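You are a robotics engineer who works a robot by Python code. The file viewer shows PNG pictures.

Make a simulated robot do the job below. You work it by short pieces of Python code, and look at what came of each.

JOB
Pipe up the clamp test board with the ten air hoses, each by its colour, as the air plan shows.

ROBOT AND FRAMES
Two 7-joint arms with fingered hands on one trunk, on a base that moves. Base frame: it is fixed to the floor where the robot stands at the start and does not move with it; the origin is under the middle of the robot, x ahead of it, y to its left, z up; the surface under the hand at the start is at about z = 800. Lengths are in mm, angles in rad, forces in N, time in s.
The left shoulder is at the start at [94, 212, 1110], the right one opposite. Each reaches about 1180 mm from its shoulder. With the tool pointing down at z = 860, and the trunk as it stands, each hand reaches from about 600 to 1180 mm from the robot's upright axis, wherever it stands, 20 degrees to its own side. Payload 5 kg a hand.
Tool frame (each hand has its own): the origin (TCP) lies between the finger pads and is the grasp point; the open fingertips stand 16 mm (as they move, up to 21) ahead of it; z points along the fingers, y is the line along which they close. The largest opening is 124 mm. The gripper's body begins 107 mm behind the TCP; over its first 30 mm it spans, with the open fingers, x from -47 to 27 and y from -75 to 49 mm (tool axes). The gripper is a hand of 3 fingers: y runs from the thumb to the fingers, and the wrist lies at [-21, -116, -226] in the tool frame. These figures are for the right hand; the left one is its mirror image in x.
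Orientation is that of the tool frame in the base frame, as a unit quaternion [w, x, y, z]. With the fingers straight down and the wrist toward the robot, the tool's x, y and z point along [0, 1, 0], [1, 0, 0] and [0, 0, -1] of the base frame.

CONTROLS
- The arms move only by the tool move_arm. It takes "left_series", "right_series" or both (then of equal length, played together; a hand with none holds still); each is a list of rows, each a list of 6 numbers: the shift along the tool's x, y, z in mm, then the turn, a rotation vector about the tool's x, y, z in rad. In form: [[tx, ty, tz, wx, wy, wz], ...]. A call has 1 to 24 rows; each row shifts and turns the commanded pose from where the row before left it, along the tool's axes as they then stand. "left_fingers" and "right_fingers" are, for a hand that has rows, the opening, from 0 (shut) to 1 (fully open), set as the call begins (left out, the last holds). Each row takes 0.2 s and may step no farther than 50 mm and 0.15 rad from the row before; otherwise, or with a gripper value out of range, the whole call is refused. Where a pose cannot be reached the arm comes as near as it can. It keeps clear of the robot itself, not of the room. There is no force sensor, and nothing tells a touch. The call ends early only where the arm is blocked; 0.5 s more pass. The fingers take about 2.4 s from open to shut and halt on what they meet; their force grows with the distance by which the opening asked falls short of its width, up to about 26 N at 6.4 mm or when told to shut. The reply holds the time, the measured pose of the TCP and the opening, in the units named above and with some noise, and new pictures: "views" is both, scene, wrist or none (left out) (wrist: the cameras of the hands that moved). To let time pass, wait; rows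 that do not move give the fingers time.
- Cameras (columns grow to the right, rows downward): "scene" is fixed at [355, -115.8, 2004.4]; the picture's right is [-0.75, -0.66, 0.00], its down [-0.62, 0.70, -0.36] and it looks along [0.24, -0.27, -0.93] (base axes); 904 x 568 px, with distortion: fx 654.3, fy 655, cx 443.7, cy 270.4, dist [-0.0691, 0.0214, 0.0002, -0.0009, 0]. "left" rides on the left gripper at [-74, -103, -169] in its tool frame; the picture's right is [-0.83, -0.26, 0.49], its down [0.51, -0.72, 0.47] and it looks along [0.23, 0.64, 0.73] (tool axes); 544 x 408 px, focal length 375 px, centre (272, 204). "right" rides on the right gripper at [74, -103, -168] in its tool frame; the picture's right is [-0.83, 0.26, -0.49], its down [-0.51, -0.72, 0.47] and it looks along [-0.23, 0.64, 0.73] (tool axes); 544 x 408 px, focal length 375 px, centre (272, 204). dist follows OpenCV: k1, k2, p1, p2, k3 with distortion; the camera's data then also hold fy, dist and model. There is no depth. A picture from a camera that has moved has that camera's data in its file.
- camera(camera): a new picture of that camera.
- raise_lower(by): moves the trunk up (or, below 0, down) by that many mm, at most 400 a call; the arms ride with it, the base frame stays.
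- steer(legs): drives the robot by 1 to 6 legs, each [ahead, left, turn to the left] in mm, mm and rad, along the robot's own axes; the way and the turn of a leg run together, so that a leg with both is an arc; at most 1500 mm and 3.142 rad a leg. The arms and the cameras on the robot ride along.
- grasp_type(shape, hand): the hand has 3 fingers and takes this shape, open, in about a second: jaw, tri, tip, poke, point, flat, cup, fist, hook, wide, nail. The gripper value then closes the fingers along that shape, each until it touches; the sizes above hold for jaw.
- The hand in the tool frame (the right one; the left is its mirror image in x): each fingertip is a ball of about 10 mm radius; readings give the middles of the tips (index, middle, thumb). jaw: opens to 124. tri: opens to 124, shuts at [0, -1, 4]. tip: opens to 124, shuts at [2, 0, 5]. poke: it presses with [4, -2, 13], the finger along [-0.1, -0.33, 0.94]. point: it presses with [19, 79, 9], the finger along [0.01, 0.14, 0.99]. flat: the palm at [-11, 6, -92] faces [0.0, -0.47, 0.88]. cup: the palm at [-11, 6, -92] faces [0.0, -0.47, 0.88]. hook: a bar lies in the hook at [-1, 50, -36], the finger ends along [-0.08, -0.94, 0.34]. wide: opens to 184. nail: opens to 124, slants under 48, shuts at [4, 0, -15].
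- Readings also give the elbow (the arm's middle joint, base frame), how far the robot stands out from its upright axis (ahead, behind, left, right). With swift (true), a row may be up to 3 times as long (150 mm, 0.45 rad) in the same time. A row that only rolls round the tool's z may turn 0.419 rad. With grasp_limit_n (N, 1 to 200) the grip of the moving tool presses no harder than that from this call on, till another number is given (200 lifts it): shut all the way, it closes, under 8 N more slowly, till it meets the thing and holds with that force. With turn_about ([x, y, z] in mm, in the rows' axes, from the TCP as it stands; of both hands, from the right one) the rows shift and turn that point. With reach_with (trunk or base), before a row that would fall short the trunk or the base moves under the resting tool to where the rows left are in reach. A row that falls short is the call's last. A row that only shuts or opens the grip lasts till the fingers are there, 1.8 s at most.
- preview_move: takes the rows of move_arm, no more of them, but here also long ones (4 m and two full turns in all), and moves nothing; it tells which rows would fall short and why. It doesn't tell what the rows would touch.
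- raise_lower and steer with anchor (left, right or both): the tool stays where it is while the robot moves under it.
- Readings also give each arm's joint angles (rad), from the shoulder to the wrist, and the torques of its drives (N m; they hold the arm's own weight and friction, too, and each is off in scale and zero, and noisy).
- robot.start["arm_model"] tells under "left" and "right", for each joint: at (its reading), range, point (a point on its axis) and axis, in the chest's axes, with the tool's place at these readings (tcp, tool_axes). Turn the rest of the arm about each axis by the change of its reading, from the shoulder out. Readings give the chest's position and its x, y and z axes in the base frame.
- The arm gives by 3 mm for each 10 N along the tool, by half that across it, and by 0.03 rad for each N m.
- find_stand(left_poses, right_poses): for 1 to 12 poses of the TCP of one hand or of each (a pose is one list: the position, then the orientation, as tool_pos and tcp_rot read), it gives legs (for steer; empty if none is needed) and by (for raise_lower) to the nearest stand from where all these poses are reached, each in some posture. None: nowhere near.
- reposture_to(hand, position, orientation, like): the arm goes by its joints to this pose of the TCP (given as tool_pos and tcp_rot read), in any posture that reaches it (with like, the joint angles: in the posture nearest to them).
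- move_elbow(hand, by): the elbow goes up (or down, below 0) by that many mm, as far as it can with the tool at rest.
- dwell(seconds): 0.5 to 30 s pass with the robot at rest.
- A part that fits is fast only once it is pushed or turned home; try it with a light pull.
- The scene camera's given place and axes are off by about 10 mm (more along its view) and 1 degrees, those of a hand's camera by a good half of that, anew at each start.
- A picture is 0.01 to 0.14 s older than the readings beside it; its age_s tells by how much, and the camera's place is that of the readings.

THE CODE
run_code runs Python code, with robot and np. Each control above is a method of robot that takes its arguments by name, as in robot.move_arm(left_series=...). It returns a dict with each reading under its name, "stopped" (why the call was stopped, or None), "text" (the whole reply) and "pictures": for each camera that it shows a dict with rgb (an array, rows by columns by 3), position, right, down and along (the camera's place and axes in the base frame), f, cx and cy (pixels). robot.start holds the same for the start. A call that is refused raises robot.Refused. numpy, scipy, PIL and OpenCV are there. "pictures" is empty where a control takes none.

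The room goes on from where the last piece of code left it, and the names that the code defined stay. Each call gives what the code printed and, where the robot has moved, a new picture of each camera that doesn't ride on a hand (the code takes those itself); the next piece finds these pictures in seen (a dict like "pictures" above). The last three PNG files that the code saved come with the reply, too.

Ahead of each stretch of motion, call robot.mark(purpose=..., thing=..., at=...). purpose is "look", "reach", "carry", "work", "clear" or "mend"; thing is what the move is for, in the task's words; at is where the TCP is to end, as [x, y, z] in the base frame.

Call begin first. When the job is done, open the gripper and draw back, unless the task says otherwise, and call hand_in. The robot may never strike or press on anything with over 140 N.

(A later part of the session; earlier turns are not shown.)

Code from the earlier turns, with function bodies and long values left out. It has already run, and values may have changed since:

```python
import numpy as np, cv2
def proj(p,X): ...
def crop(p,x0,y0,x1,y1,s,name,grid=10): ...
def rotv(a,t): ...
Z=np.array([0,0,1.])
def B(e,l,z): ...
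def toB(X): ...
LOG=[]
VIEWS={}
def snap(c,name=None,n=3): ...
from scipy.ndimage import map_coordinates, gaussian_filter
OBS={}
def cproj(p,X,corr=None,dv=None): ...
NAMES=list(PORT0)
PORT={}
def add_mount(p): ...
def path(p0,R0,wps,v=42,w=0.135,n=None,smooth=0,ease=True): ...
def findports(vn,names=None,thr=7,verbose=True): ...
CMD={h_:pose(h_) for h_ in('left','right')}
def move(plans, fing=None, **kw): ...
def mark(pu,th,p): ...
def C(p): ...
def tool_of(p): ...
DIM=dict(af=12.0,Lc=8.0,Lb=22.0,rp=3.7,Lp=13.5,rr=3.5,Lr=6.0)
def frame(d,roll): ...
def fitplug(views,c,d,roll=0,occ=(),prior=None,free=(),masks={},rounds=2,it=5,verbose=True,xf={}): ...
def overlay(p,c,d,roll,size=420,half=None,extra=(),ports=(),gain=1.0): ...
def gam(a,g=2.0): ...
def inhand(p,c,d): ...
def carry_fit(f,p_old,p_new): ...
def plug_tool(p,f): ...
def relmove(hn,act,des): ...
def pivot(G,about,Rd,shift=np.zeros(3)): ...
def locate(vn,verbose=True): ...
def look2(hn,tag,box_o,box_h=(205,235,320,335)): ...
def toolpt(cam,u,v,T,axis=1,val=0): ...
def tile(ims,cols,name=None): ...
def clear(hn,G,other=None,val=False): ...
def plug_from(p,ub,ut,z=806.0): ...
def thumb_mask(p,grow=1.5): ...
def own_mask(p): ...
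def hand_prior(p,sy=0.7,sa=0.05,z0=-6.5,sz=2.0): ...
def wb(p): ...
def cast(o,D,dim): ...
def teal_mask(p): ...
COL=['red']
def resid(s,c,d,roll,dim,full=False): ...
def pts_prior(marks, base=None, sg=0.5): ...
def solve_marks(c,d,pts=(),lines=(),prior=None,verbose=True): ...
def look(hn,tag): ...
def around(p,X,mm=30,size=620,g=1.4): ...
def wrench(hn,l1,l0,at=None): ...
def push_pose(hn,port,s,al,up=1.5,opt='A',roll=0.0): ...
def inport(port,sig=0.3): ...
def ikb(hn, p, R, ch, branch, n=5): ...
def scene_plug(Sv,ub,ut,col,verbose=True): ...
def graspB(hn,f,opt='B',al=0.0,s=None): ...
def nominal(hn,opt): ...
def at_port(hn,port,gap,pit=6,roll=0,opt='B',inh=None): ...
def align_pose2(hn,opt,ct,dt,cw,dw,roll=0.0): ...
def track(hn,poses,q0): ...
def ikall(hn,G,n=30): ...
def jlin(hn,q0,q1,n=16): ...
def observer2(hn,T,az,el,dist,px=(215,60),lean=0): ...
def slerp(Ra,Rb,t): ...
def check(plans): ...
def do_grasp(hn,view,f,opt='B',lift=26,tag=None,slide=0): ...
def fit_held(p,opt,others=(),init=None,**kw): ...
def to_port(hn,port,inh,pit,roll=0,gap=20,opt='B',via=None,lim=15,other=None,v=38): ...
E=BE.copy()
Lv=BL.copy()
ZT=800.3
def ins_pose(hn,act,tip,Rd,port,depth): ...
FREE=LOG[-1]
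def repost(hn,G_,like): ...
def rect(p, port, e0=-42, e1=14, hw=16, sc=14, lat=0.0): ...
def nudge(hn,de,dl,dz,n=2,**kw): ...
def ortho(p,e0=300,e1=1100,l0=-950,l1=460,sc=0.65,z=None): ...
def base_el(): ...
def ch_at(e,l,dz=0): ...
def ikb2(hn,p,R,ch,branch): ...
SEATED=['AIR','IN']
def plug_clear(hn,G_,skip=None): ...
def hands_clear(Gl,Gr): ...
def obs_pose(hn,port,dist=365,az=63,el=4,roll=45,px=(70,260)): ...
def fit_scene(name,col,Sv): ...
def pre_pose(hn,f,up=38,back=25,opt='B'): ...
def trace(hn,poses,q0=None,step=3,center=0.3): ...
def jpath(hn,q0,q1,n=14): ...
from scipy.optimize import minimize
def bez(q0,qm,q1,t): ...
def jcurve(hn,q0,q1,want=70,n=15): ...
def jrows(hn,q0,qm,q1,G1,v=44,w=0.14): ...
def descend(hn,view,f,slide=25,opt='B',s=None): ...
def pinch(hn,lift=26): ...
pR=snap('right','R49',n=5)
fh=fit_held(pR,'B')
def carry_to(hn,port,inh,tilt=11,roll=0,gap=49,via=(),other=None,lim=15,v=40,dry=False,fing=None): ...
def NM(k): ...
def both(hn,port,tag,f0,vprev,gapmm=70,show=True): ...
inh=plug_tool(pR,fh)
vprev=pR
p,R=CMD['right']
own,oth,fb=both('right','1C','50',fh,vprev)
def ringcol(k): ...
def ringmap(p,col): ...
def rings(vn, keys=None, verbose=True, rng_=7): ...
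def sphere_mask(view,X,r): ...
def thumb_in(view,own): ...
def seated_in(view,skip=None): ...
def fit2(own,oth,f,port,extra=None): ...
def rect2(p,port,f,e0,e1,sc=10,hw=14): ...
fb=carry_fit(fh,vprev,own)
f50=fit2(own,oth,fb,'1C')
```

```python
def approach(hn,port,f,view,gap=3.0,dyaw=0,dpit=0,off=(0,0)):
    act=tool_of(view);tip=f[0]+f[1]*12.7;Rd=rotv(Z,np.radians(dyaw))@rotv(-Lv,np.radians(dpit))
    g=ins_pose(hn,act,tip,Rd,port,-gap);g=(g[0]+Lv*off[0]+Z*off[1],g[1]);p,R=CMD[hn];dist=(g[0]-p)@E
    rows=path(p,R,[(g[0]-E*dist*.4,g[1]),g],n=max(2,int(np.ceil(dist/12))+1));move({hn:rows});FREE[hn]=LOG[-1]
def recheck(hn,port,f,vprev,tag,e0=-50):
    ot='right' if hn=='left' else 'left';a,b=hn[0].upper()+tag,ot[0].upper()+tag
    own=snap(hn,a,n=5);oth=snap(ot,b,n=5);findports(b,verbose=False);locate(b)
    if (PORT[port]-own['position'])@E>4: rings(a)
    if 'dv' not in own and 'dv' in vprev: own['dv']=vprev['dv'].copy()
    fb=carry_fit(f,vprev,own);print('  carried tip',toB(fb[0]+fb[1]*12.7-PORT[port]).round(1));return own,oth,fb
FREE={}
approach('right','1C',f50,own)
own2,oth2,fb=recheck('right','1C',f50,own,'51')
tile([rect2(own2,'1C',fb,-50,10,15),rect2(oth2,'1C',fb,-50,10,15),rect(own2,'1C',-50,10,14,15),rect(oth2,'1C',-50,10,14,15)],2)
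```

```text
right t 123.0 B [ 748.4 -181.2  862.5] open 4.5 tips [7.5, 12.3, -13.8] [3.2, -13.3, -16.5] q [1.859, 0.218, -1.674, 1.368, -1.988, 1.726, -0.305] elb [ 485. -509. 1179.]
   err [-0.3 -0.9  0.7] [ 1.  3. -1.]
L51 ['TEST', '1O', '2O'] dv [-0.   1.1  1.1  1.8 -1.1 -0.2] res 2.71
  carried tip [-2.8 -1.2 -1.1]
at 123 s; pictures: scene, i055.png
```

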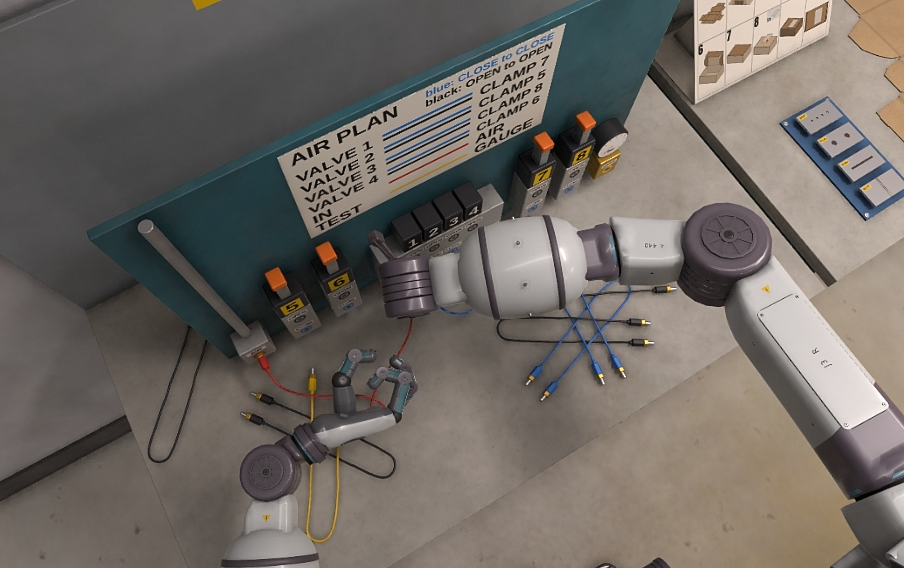

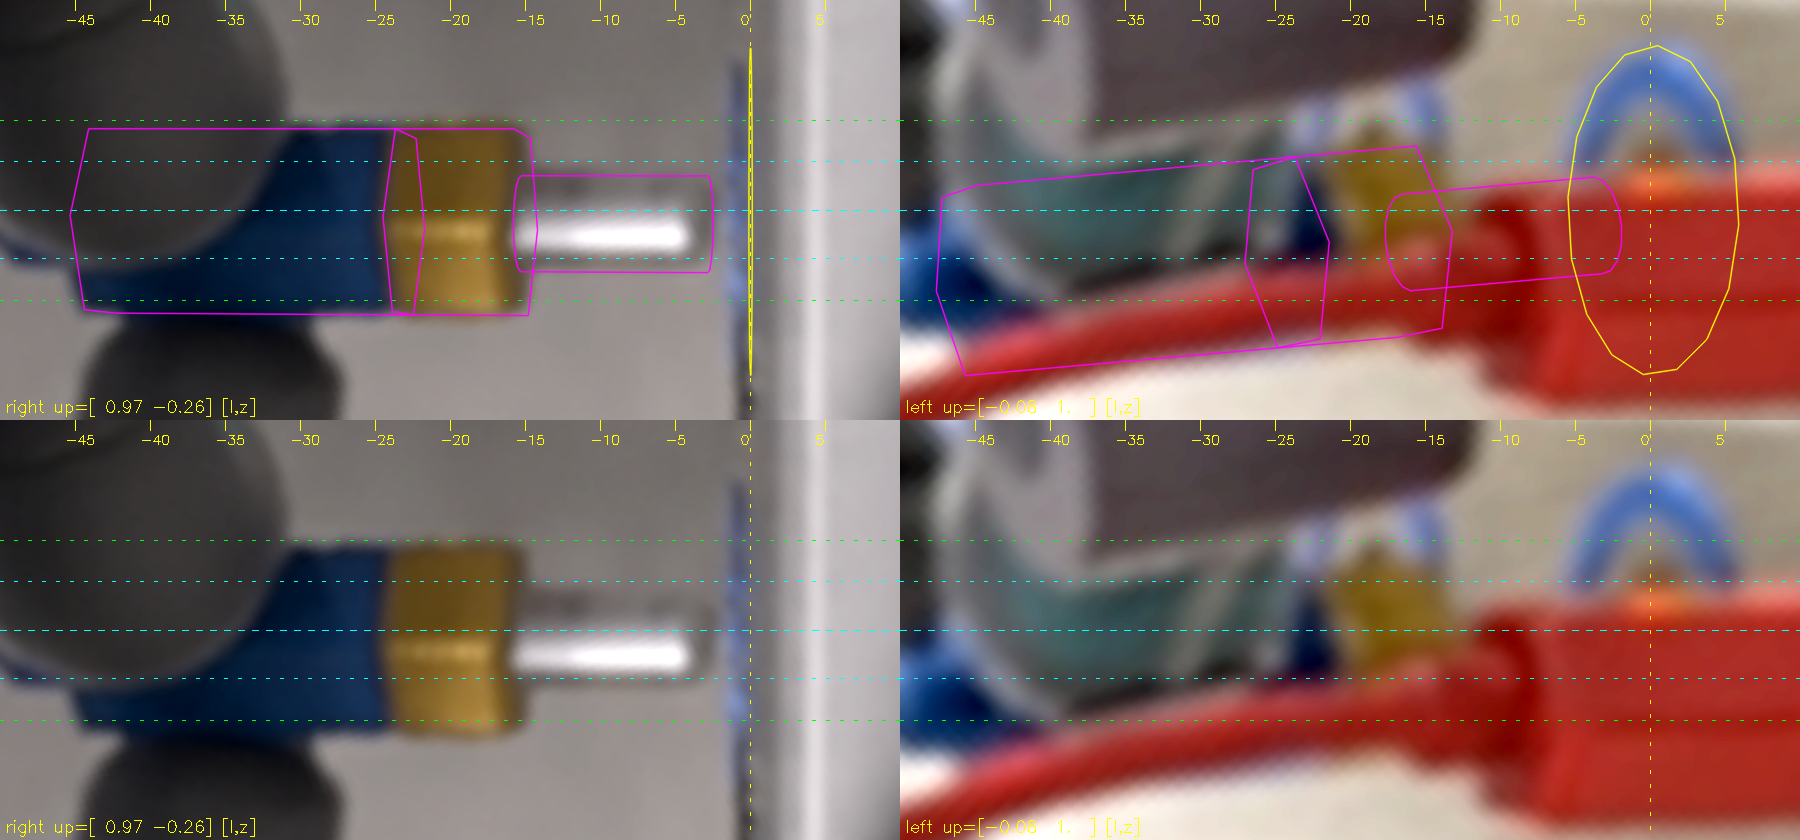

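```python
def same_pose(vn,ref):
    # the watching camera has not moved: take its pose from the earlier picture and check it on the rings
    p=VIEWS[vn]
    for k in('position','right','down','along','dv'): p[k]=ref[k].copy()
    for kk in [kk for kk in OBS if kk[0]==vn]: OBS.pop(kk)
    findports(vn,verbose=False);ks=[k for v,k in OBS if v==vn];d=np.array([OBS[(vn,k)]-proj(C(p),PORT[k])[0] for k in ks]).reshape(-1,2);ok=np.linalg.norm(d,axis=1)<1.2
    if ok.any():
        m=np.median(d[ok],0);c=C(p);X=np.mean([PORT[k] for k,o in zip(ks,ok) if o],0);J=np.stack([(cproj(p,X,dv=p['dv']+np.eye(6)[i])[0]-cproj(p,X,dv=p['dv'])[0]) for i in range(3)],1)
        p['dv']=p['dv']+np.r_[np.linalg.pinv(J)@m,0,0,0];print('  ',vn,'rings',[k for k,o in zip(ks,ok) if o],'shift',m.round(2))
def thumb_shift(oa,ob,own_a,d0):
    # shift (e,z) of the working thumb between two pictures of the watching camera
    tp,tR=tool_of(own_a);sx=1 if own_a['cam']=='right' else -1;X0=tp+tR@(own_a['tips'][2]+[0,-9,-3]);qa,qb=C(oa),C(ob)
    v=X0-qa['position'];v/=np.linalg.norm(v);n=np.cross(v,E);n/=np.linalg.norm(n);n*=np.sign(n[2]);w=np.cross(n,v);w*=np.sign(w@E)
    g=np.array([(a,b) for a in np.arange(-10,10.1,.7) for b in np.arange(-4,14.1,.7) if b>2 or a*a+(b-2)**2<60]);P_=X0+g[:,:1]*w+g[:,1:]*n
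    def sm(p,q,X): u=proj(q,X);return np.stack([map_coordinates(p['rgb'][...,i].astype(float),[u[:,1],u[:,0]],order=3) for i in range(3)],1)
    A_=sm(oa,qa,P_)
    def cost(x): B_=sm(ob,qb,P_+d0+E*x[0]+Z*x[1]);r=(A_-A_.mean(0))-(B_-B_.mean(0));return np.sqrt((r**2).sum(1)+25).mean()
    s=minimize(cost,[0,0],method='Nelder-Mead',options=dict(xatol=.03,fatol=1e-3,initial_simplex=[[0,0],[1,0],[0,1]]));return d0+E*s.x[0]+Z*s.x[1],s.fun
same_pose('L51',VIEWS['L50'])
d0=fb[0]-f50[0];d,c_=thumb_shift(VIEWS['L50'],oth2,own,d0);print(toB(d0).round(2),toB(d).round(2),c_,'tip',toB(f50[0]+f50[1]*12.7+d-PORT['1C']).round(2))
a=rect(own2,'1C',-12,8,16,25);tile([a,np.clip((a[...,2].astype(int)-a[...,0])*5+60,0,255).astype(np.uint8)[...,None].repeat(3,2)],2)
```

```text
L51 rings ['1O', '2O'] shift [-0.35 -0.01]
[33.41 -1.81 -2.29] [38.02 -1.81 -2.02] 7.66566208658843 tip [ 1.79 -1.26 -0.85]
at 123 s; pictures: i056.png
```

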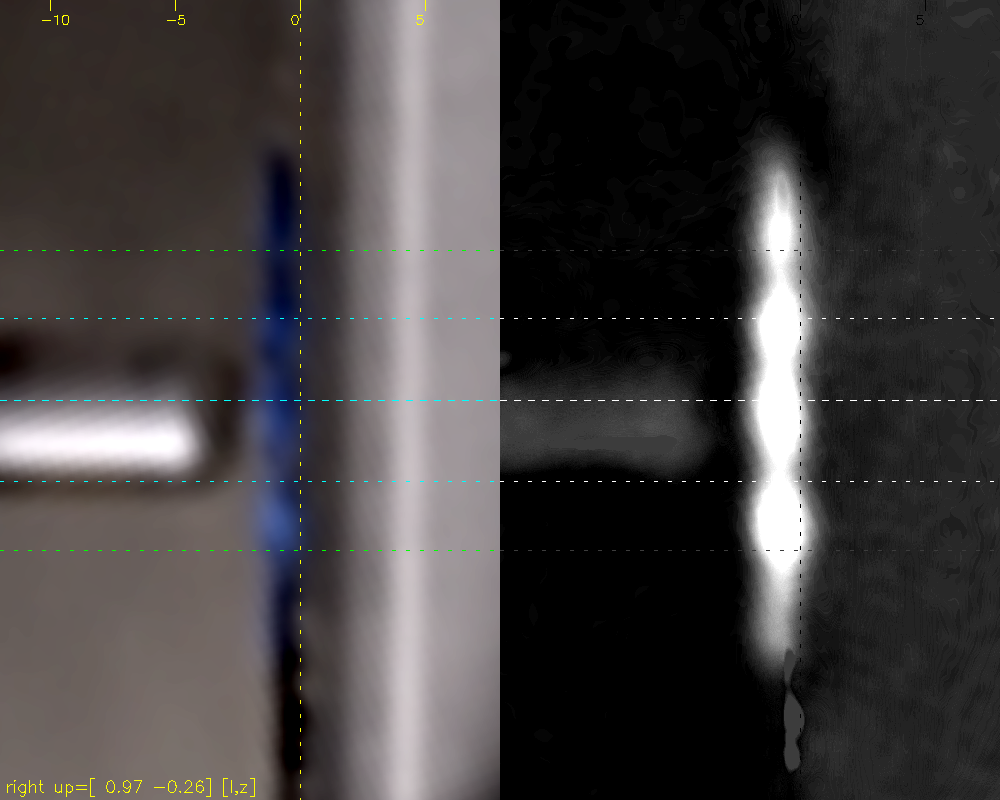

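```python
def enter(hn,port,gap,dl,dz,pitch=0,yaw=0,depth=5):
    p,R=CMD[hn];mark('work',f'{COL[0]} hose plug into {NM(port)}',p+E*(gap+12.7));d0=Lv*dl+Z*dz;lat=(Z*np.sin(np.radians(pitch))+Lv*np.sin(np.radians(yaw)))
    rows=[(p+d0+E*max(0,gap-1.5),R)]+[(p+d0+E*(gap+x)+lat*max(0,x-1)*1.3,R) for x in(0.5,depth*.55,depth)]
    move({hn:rows});wrench(hn,LOG[-1],FREE[hn])
enter('right','1C',1.8,0.7,0.9,pitch=5.3,yaw=1.2)
own3,oth3,fb3=recheck('right','1C',fb,own2,'52');same_pose('L52',VIEWS['L50'])
tile([rect2(own3,'1C',fb3,-50,10,15),rect2(oth3,'1C',fb3,-50,10,15)],2)
```

```text
right t 124.1 B [ 754.7 -179.7  863.7] open 3.9 tips [7.5, 12.3, -13.8] [2.4, -13.7, -15.9] q [1.861, 0.209, -1.674, 1.347, -1.986, 1.724, -0.318] elb [ 487. -506. 1179.]
   err [-0.7 -0.2  0.6] [ 1.  5. -1.]
hand pushes with [4.  2.3 2.3] res [ 0.9  0.1 -0.6 -0.7 -0.4 -0.  -1.9] | full [1.5 1.8 2.2] [ 0.2 -0.5 -0. ]
L52 ['8C', '1O'] dv [ 0.2  0.2  0.5 -0.7 -0.2  0. ] res 0.06
  carried tip [ 3.1 -0.2  1.5]
   L52 rings ['8C', '1O'] shift [0.18 0.22]
at 124 s; pictures: scene, i057.png
```

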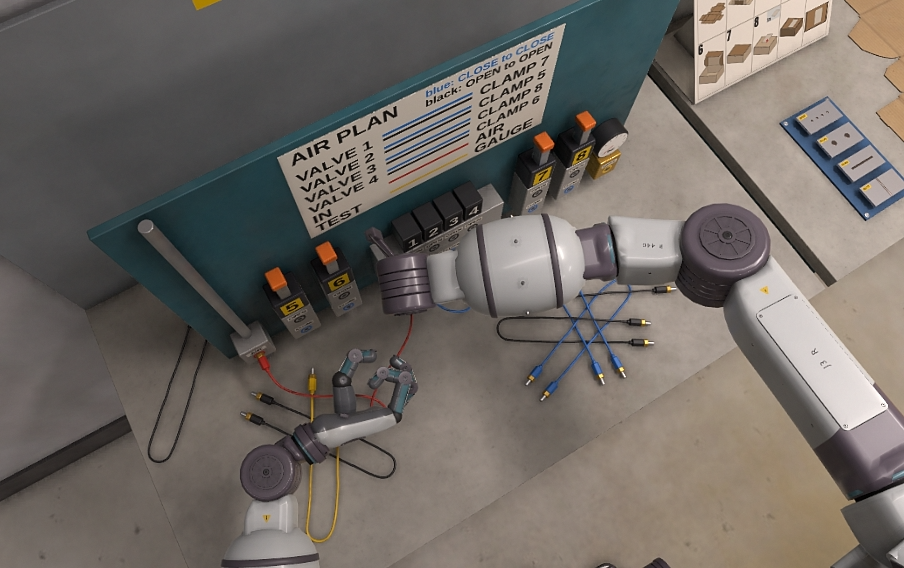

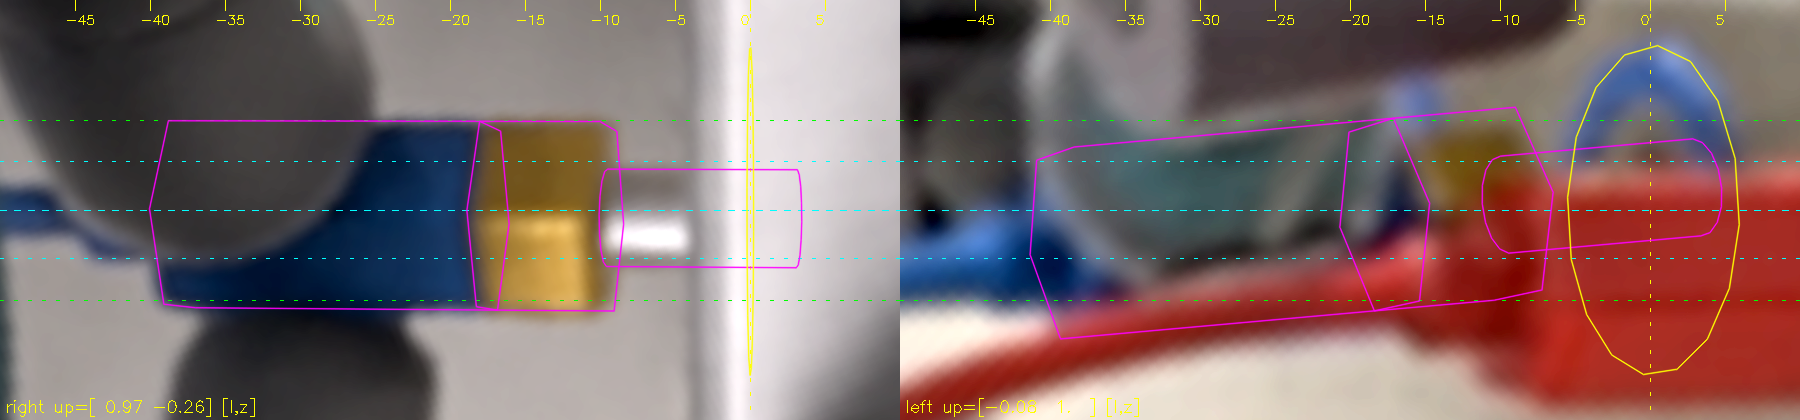

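```python
def home(hn,port,dist,dz=0,dl=0):
    p,R=CMD[hn];n=max(1,int(np.ceil(dist/4)));rows=[(p+E*dist*t+(Z*dz+Lv*dl)*min(1,t*1.6),R) for t in np.arange(1,n+1)/n];move({hn:rows});wrench(hn,LOG[-1],FREE[hn])
def watch(hn,port,tag,ref,e0=-45):
    ot='right' if hn=='left' else 'left';b=ot[0].upper()+tag;oth=snap(ot,b,n=4);same_pose(b,ref);return rect(oth,port,e0,12,14,15)
home('right','1C',15,dz=1.5)
w1=watch('right','1C','53',VIEWS['L50']);own4=snap('right','R53',n=3)
tile([w1,gam(crop(own4,100,150,400,400,3,None,10),1.3)],2)
```

```text
right t 125.5 B [ 766.8 -180.6  866.1] open 3.9 tips [7.5, 12.3, -13.8] [1.4, -14.0, -17.1] q [1.864, 0.195, -1.672, 1.304, -1.986, 1.714, -0.346] elb [ 490. -496. 1183.]
   err [-3.6 -1.2  1.5] [ 3.  4. -1.]
hand pushes with [10.8  2.9  0.6] res [ 0.5  0.2 -0.5 -0.1 -0.1 -0.1 -0.6] | full [10.7  3.4  0.4] [-0.1  -0.   -0.09]
   L53 rings ['7C', '8C', '8O', 'GAUGE', '1O'] shift [0.22 0.14]
at 126 s; pictures: scene, i058.png
```

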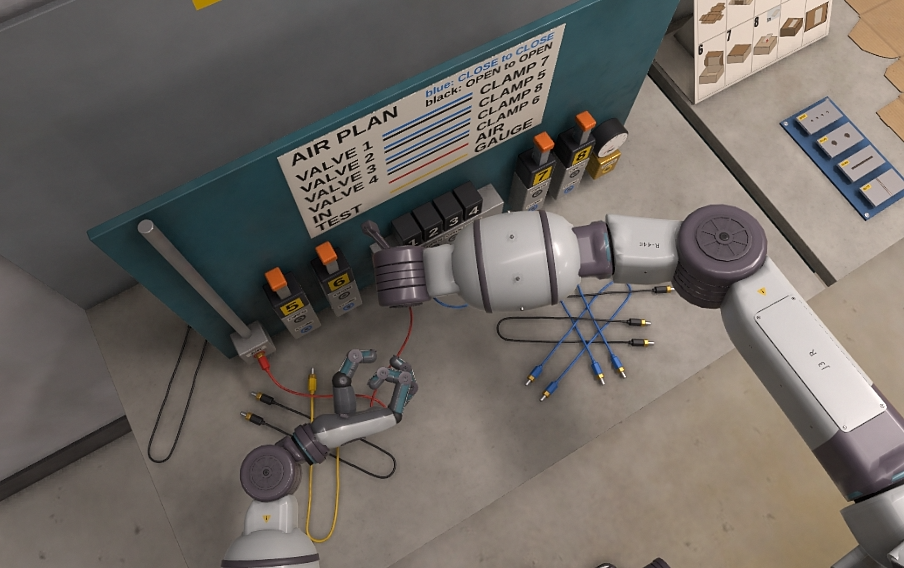

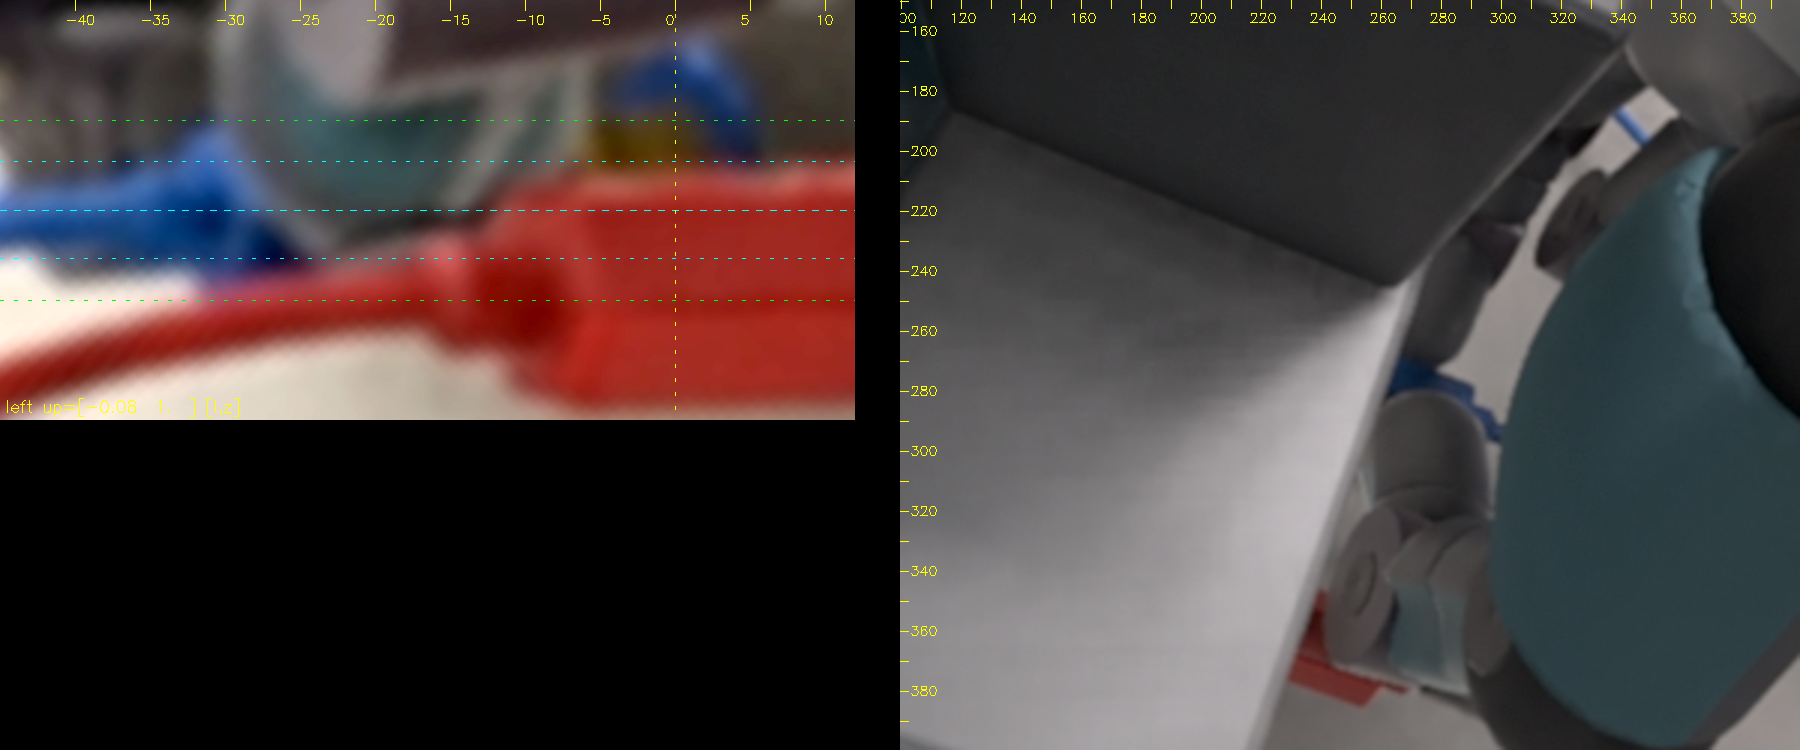

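```python
home('right','1C',2.5);w2=watch('right','1C','54',VIEWS['L50'])
def tug(hn,dist):
    p,R=CMD[hn];move({hn:[(p-E*dist*.45,R),(p-E*dist*.85,R),(p-E*dist,R)]});wrench(hn,LOG[-1],FREE[hn])
tug('right',10.5);w3=watch('right','1C','55',VIEWS['L50'])
tile([w1,w2,w3],2)
```

```text
right t 126.0 B [ 769.  -180.3  864.8] open 4.7 tips [7.5, 12.3, -13.8] [2.1, -14.0, -16.9] q [1.864, 0.192, -1.672, 1.295, -1.986, 1.712, -0.353] elb [ 487. -496. 1180.]
   err [-3.9 -0.9  0.2] [-1.  5.  1.]
hand pushes with [12.1  2.2  2.6] res [ 0.1 -0.8 -0.1 -0.8  0.4  0.1  0.6] | full [ 8.  -1.5  3.5] [ 0.88 -0.95  0.56]
   L54 rings ['7C', '8C', '8O', 'GAUGE'] shift [0.82 0.37]
right t 126.9 B [ 766.2 -179.7  864.8] open 4.7 tips [8.1, 11.0, -13.6] [4.8, -15.0, -15.9] q [1.864, 0.199, -1.672, 1.314, -1.986, 1.717, -0.339] elb [ 487. -500. 1180.]
   err [ 3.8 -0.2  0.2] [-1.  5. -1.]
hand pushes with [-6.5  0.7  0.6] res [ 1.   0.8 -0.7 -0.  -0.2 -0.3 -1.5] | full [-5.6  3.3 -0.2] [-0.62  0.22 -0.36]
   L55 rings ['7C', '8C'] shift [-0.95  0.31]
at 127 s; pictures: scene, i059.png
```

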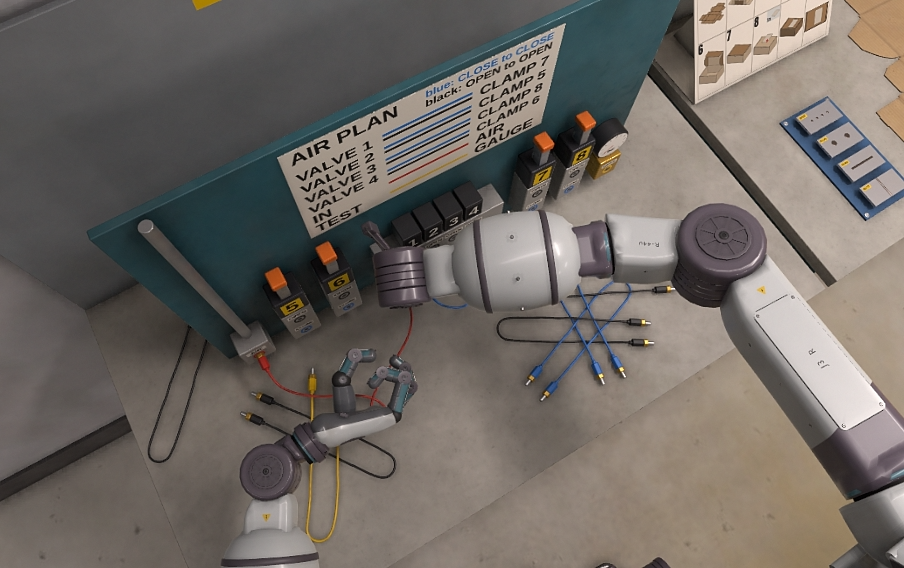

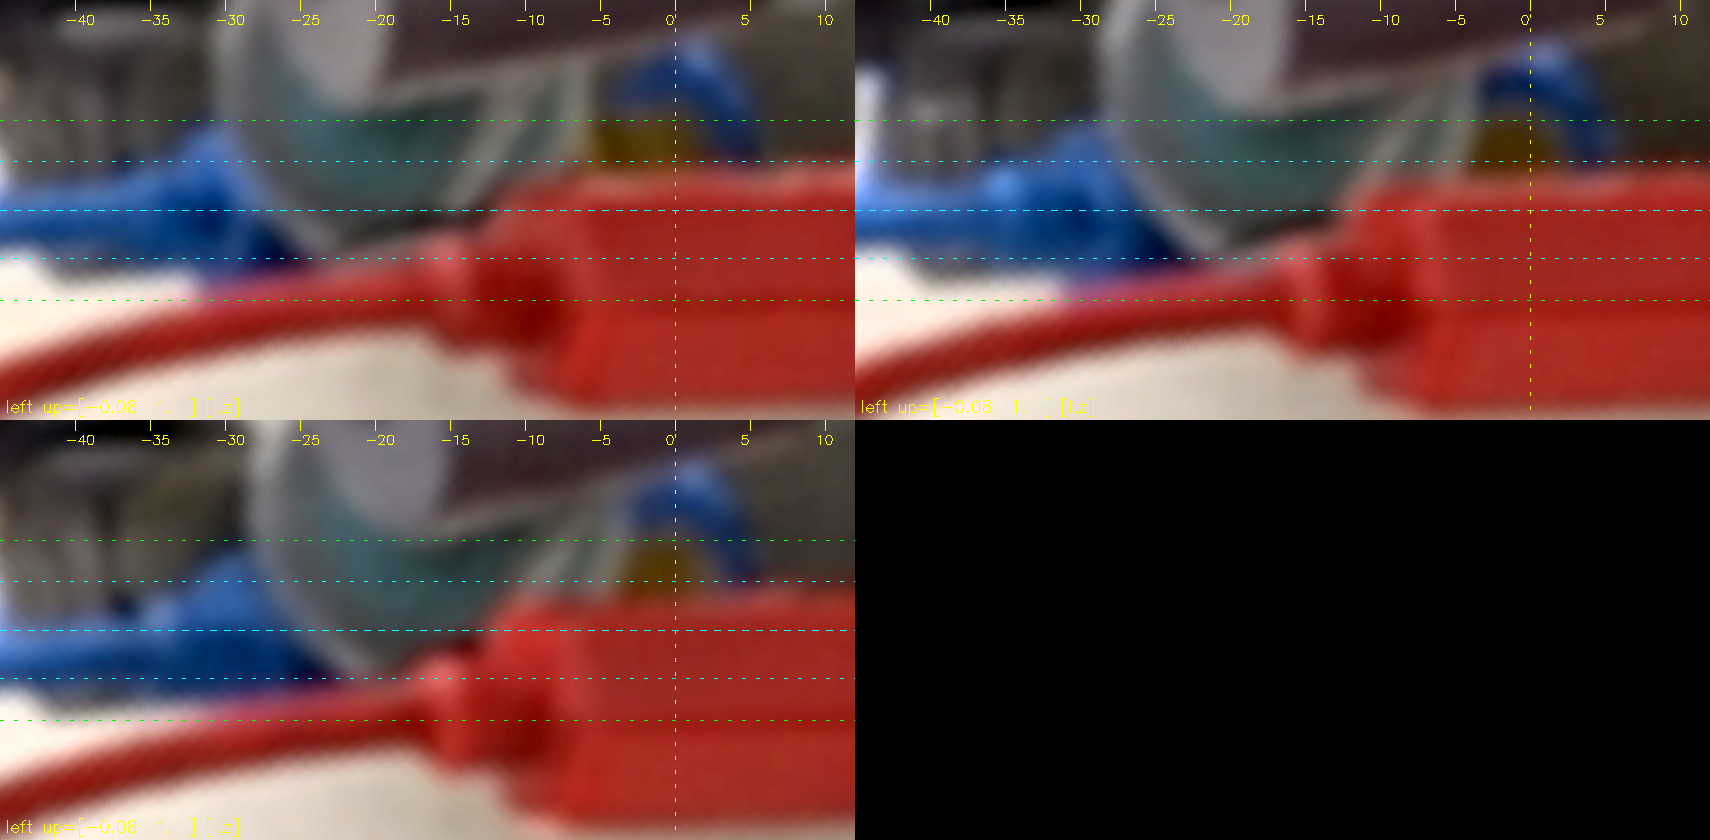

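```python
SEATED.append('1C')
def table_plug(v,ub,ut,col,mask=True):
    COL[0]=col;c,d=plug_from(v,ub,ut,ZT+6.1)
    return fitplug([v],c,d,0,prior=lambda c,d,ro:[(c[2]-ZT-6.1)/0.1,d[2]/0.005,ro/0.05],masks={v['cam']:own_mask(v)} if v['cam']!='scene' else {},rounds=3)
fn=table_plug(VIEWS['R50'],(411,43),(385,46),'blue')
tile([overlay(VIEWS['R50'],*fn,size=700,half=70),gam(ortho(VIEWS['R50'],480,800,-680,-280,2.0),1.2)],2)
```

```text
fit c [ 654.2 -491.2  806.4] yaw/pitch/roll [40.6 -0.1 -1. ]  sd [0.2 0.2 0.1 0.7 0.3 1.9] rms 0.79
at 127 s; pictures: i060.png
```

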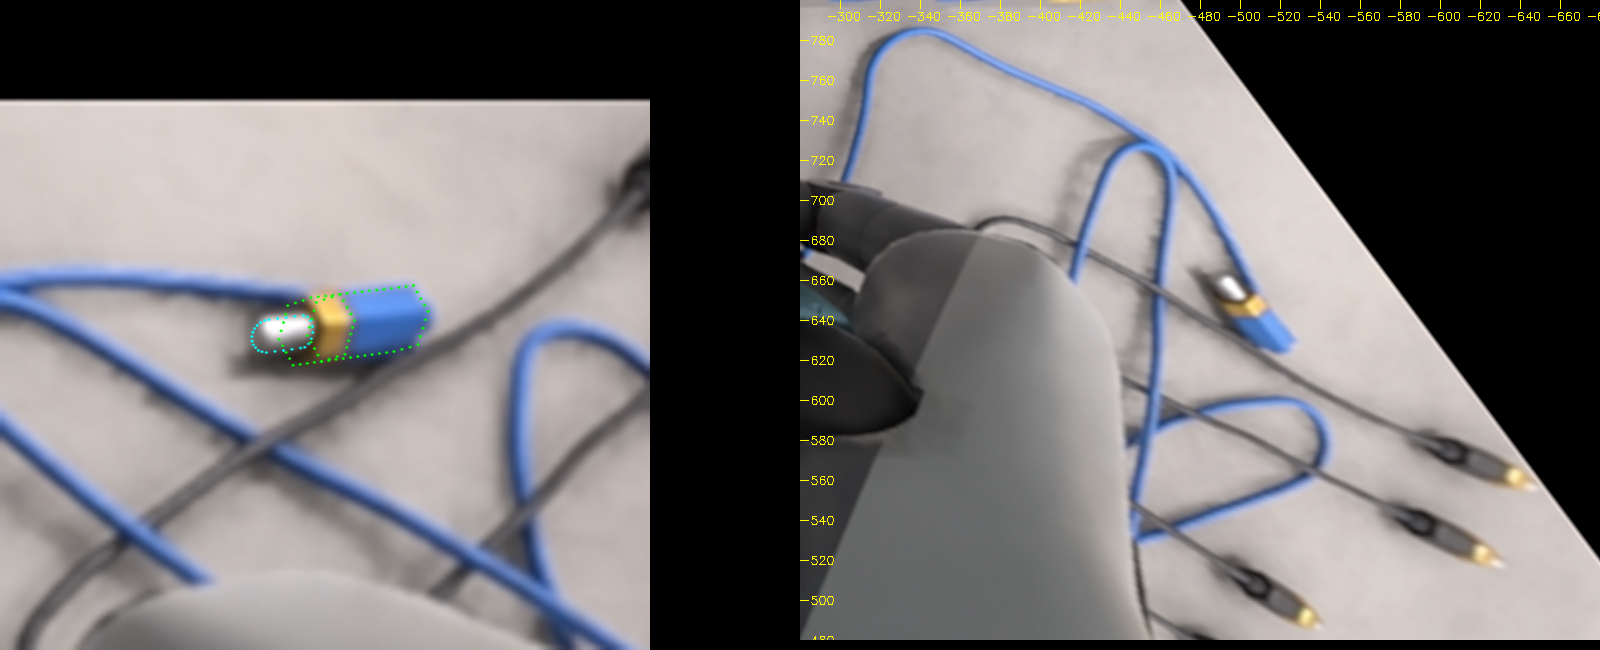

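```python
pl_=snap('left','L56',n=6);same_pose('L56',VIEWS['L50']);pr_=snap('right','R56',n=6)
tile([gam(crop(pl_,330,90,430,165,9,None,5),1.2),gam(crop(VIEWS['R50'],350,15,450,90,9,None,5),1.2),gam(crop(pr_,300,0,544,160,4,None,10),1.2),gam(crop(VIEWS['L50'],330,90,430,165,9,None,5),1.2)],2)
```

```text
L56 rings ['7C', '8C'] shift [-0.95  0.31]
at 127 s; pictures: i061.png
```

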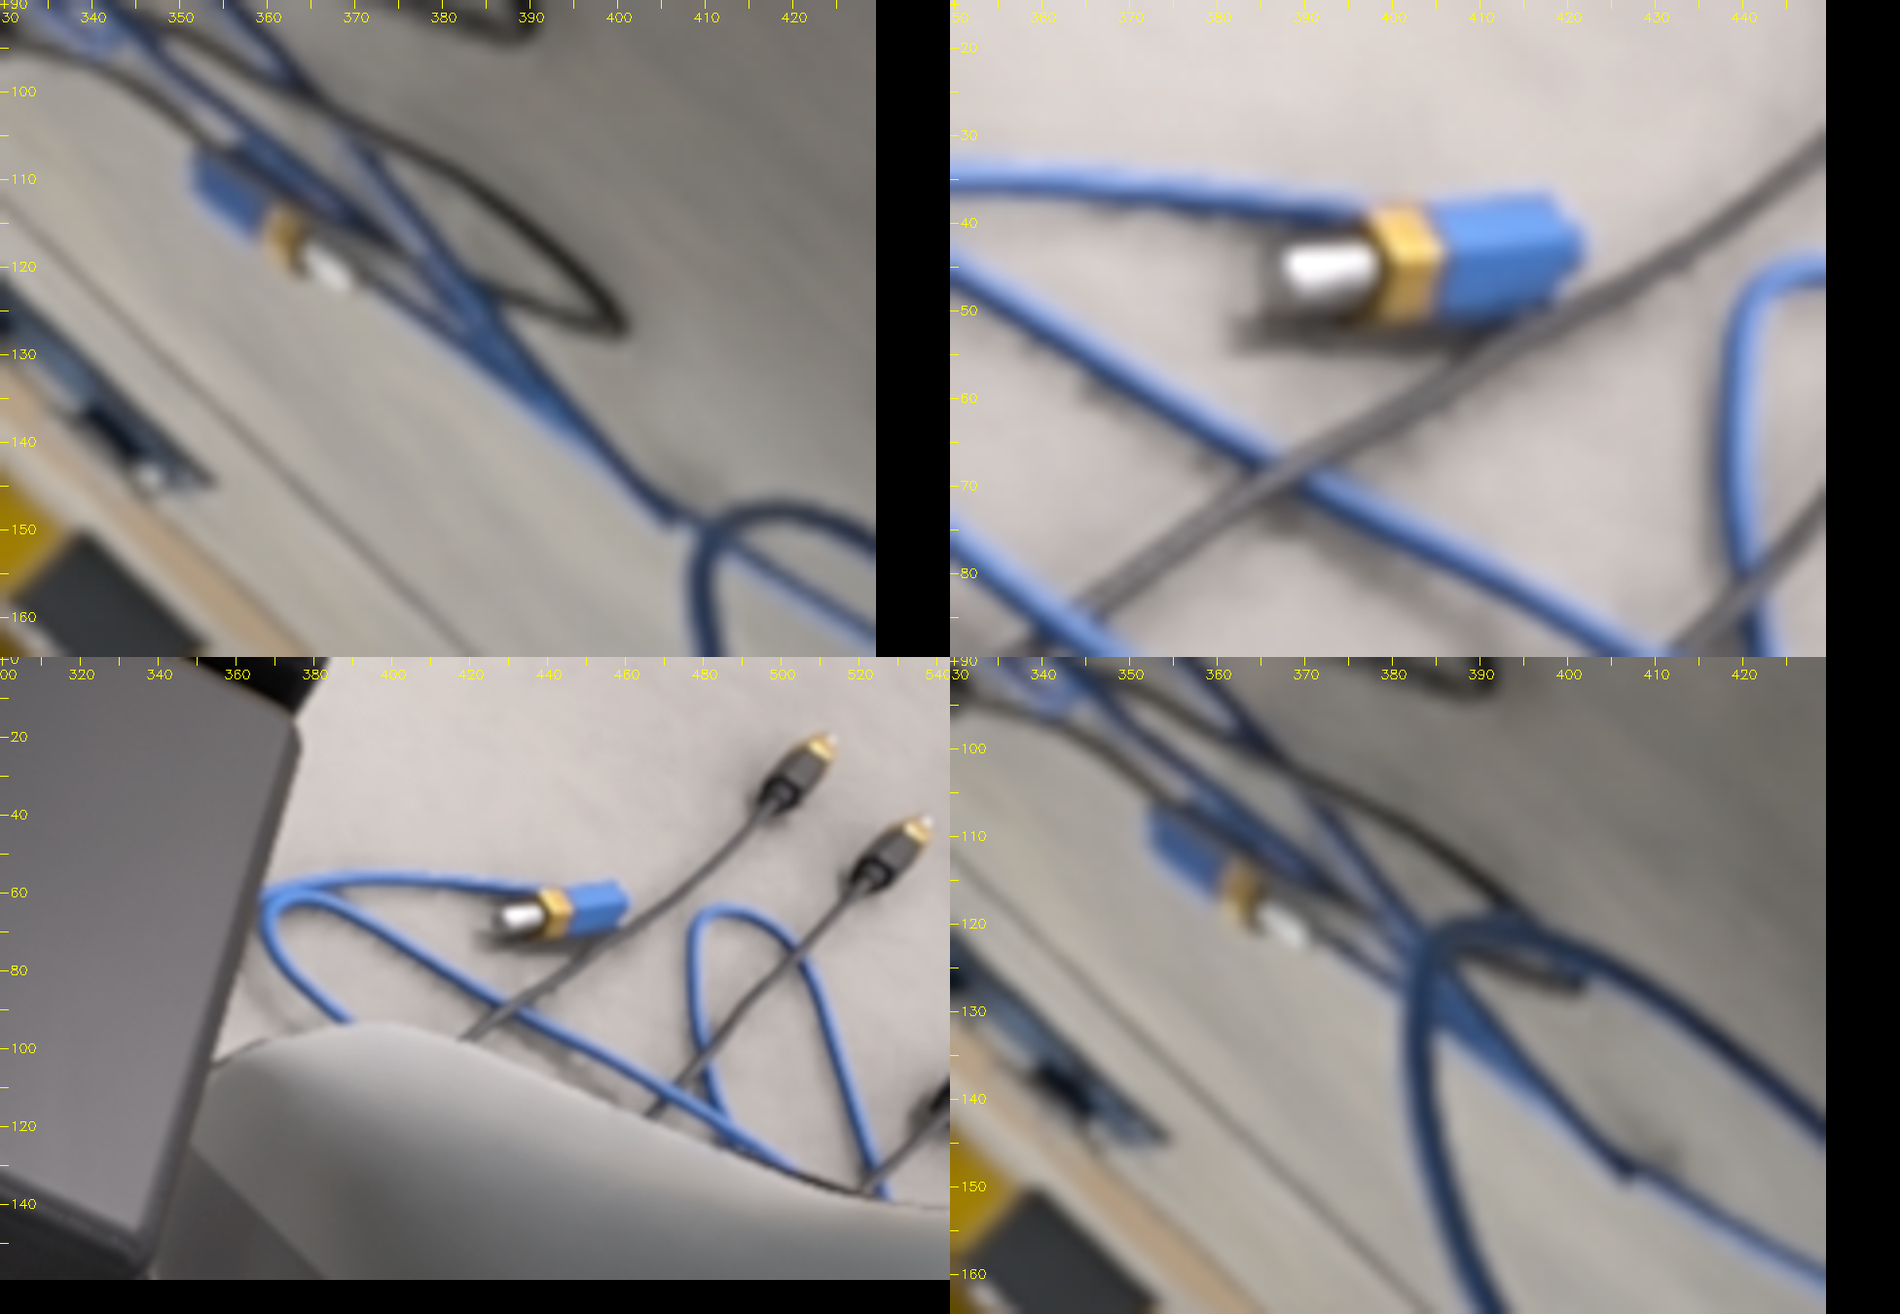

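```python
def leave(hn,back=45,up=30):
    p,R=CMD[hn];zt=R[:,2];return [(p+E*2,R),(p+E*2,R)],[(p-zt*22-E*4,R),(p-zt*30-E*back+Z*(up-20),R)]
def seq(hn,still,wps,v=40,w=0.14,smooth=2):
    G0=still[-1] if still else CMD[hn];first=path(*G0,wps[:1],v=12,ease=False) if still else []
    return still+first+path(*(first[-1] if first else G0),wps[1:] if still else wps,v=v,w=w,smooth=smooth)
GP=pre_pose('right',fn,up=40,back=12);still,wps=leave('right')
pr=seq('right',still,wps+[(GP[0]+Z*45+Lv*40,slerp(CMD['right'][1],GP[1],0.9)),GP])
GO=obs_pose('left','7C');pl=[CMD['left']]*7+path(*CMD['left'],[GO],n=len(pr)-7)
print(len(pr),clear('right',GP),[round(hands_clear(GO,at_port('right','7C',g_,9,-10))) for g_ in(0,25,50,70,120)]);ok=check({'left':pl,'right':pr});trace('left',pl,step=40)
```

```text
16 board 107.7(#2,box12) table 38(#0) [81, 69, 60, 52, 46]
left: n 16 board 110@8 table 81@0 | right: n 16 board 11@0 table 38@15 | hands 47@15 | every row is in reach | every row is in reach
   0 [ 0.86  0.93 -0.57  1.73 -0.62  0.96 -0.23] err 0.0 mg 0.78 elb [164. 356. 994.] wr [573. 186. 987.]
   15 [ 1.13  0.67 -0.98  1.82 -0.86  0.52 -0.04] err 0.0 mg 0.69 elb [279. 256. 963.] wr [573. -74. 987.]
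at 127 s; pictures: scene
```

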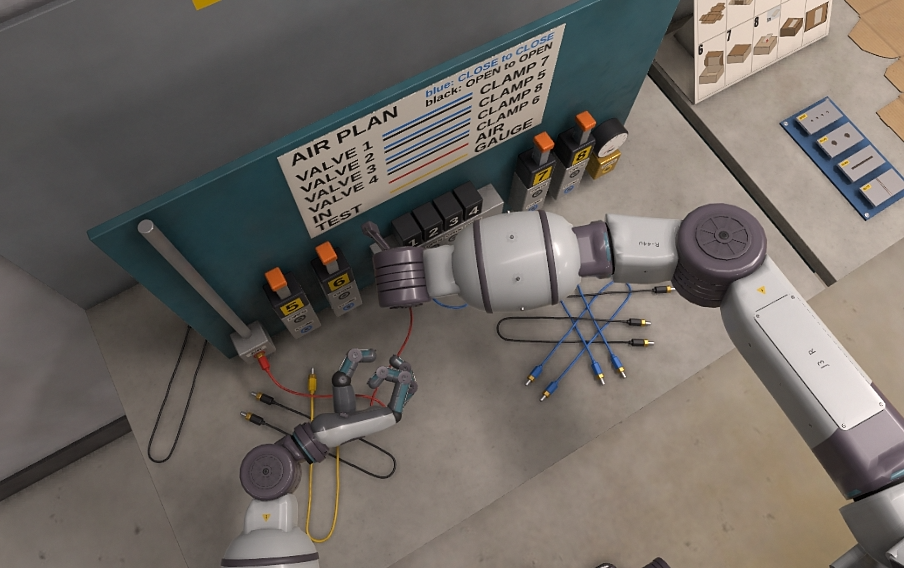

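```python
mark('reach','other plug of the first blue hose',GP[0]-Z*40)
move({'right':pr},{'right':0.2})
pR=snap('right','R57',n=5);add_mount(pR)
fa=fitplug([pR],*fn,prior=lambda c,d,ro:[(c[2]-ZT-6.1)/0.2,d[2]/0.01],masks={'right':own_mask(pR)},rounds=3)
pL=snap('left','L57',n=5);same_pose('L57',VIEWS['L50'])
tile([gam(crop(pR,0,0,544,408,2,None,20),1.2),overlay(pR,*fa,size=800,half=45),gam(crop(pL,400,180,544,320,6,None,10),1.2)],2)
```

```text
right t 130.6 B [ 626.2 -517.7  832.3] open 25.0 tips [4.0, 22.6, -15.1] [2.3, -23.5, -15.6] q [2.002, 0.916, -1.997, 2.016, -2.365, 1.503, -0.997] elb [ 336. -799. 1234.]
   err [ 0.8 -1.1 -0.9] [-1. -3.  3.]
fit c [ 655.  -489.6  806.5] yaw/pitch/roll [39.5 -0.3 -9.8]  sd [0.1 0.1 0.2 0.3 0.4 1.3] rms 0.89
   L57 rings ['TEST', '7C', '2O', '3O', '4C', '4O'] shift [-0.19 -0.32]
at 131 s; pictures: scene, i062.png
```

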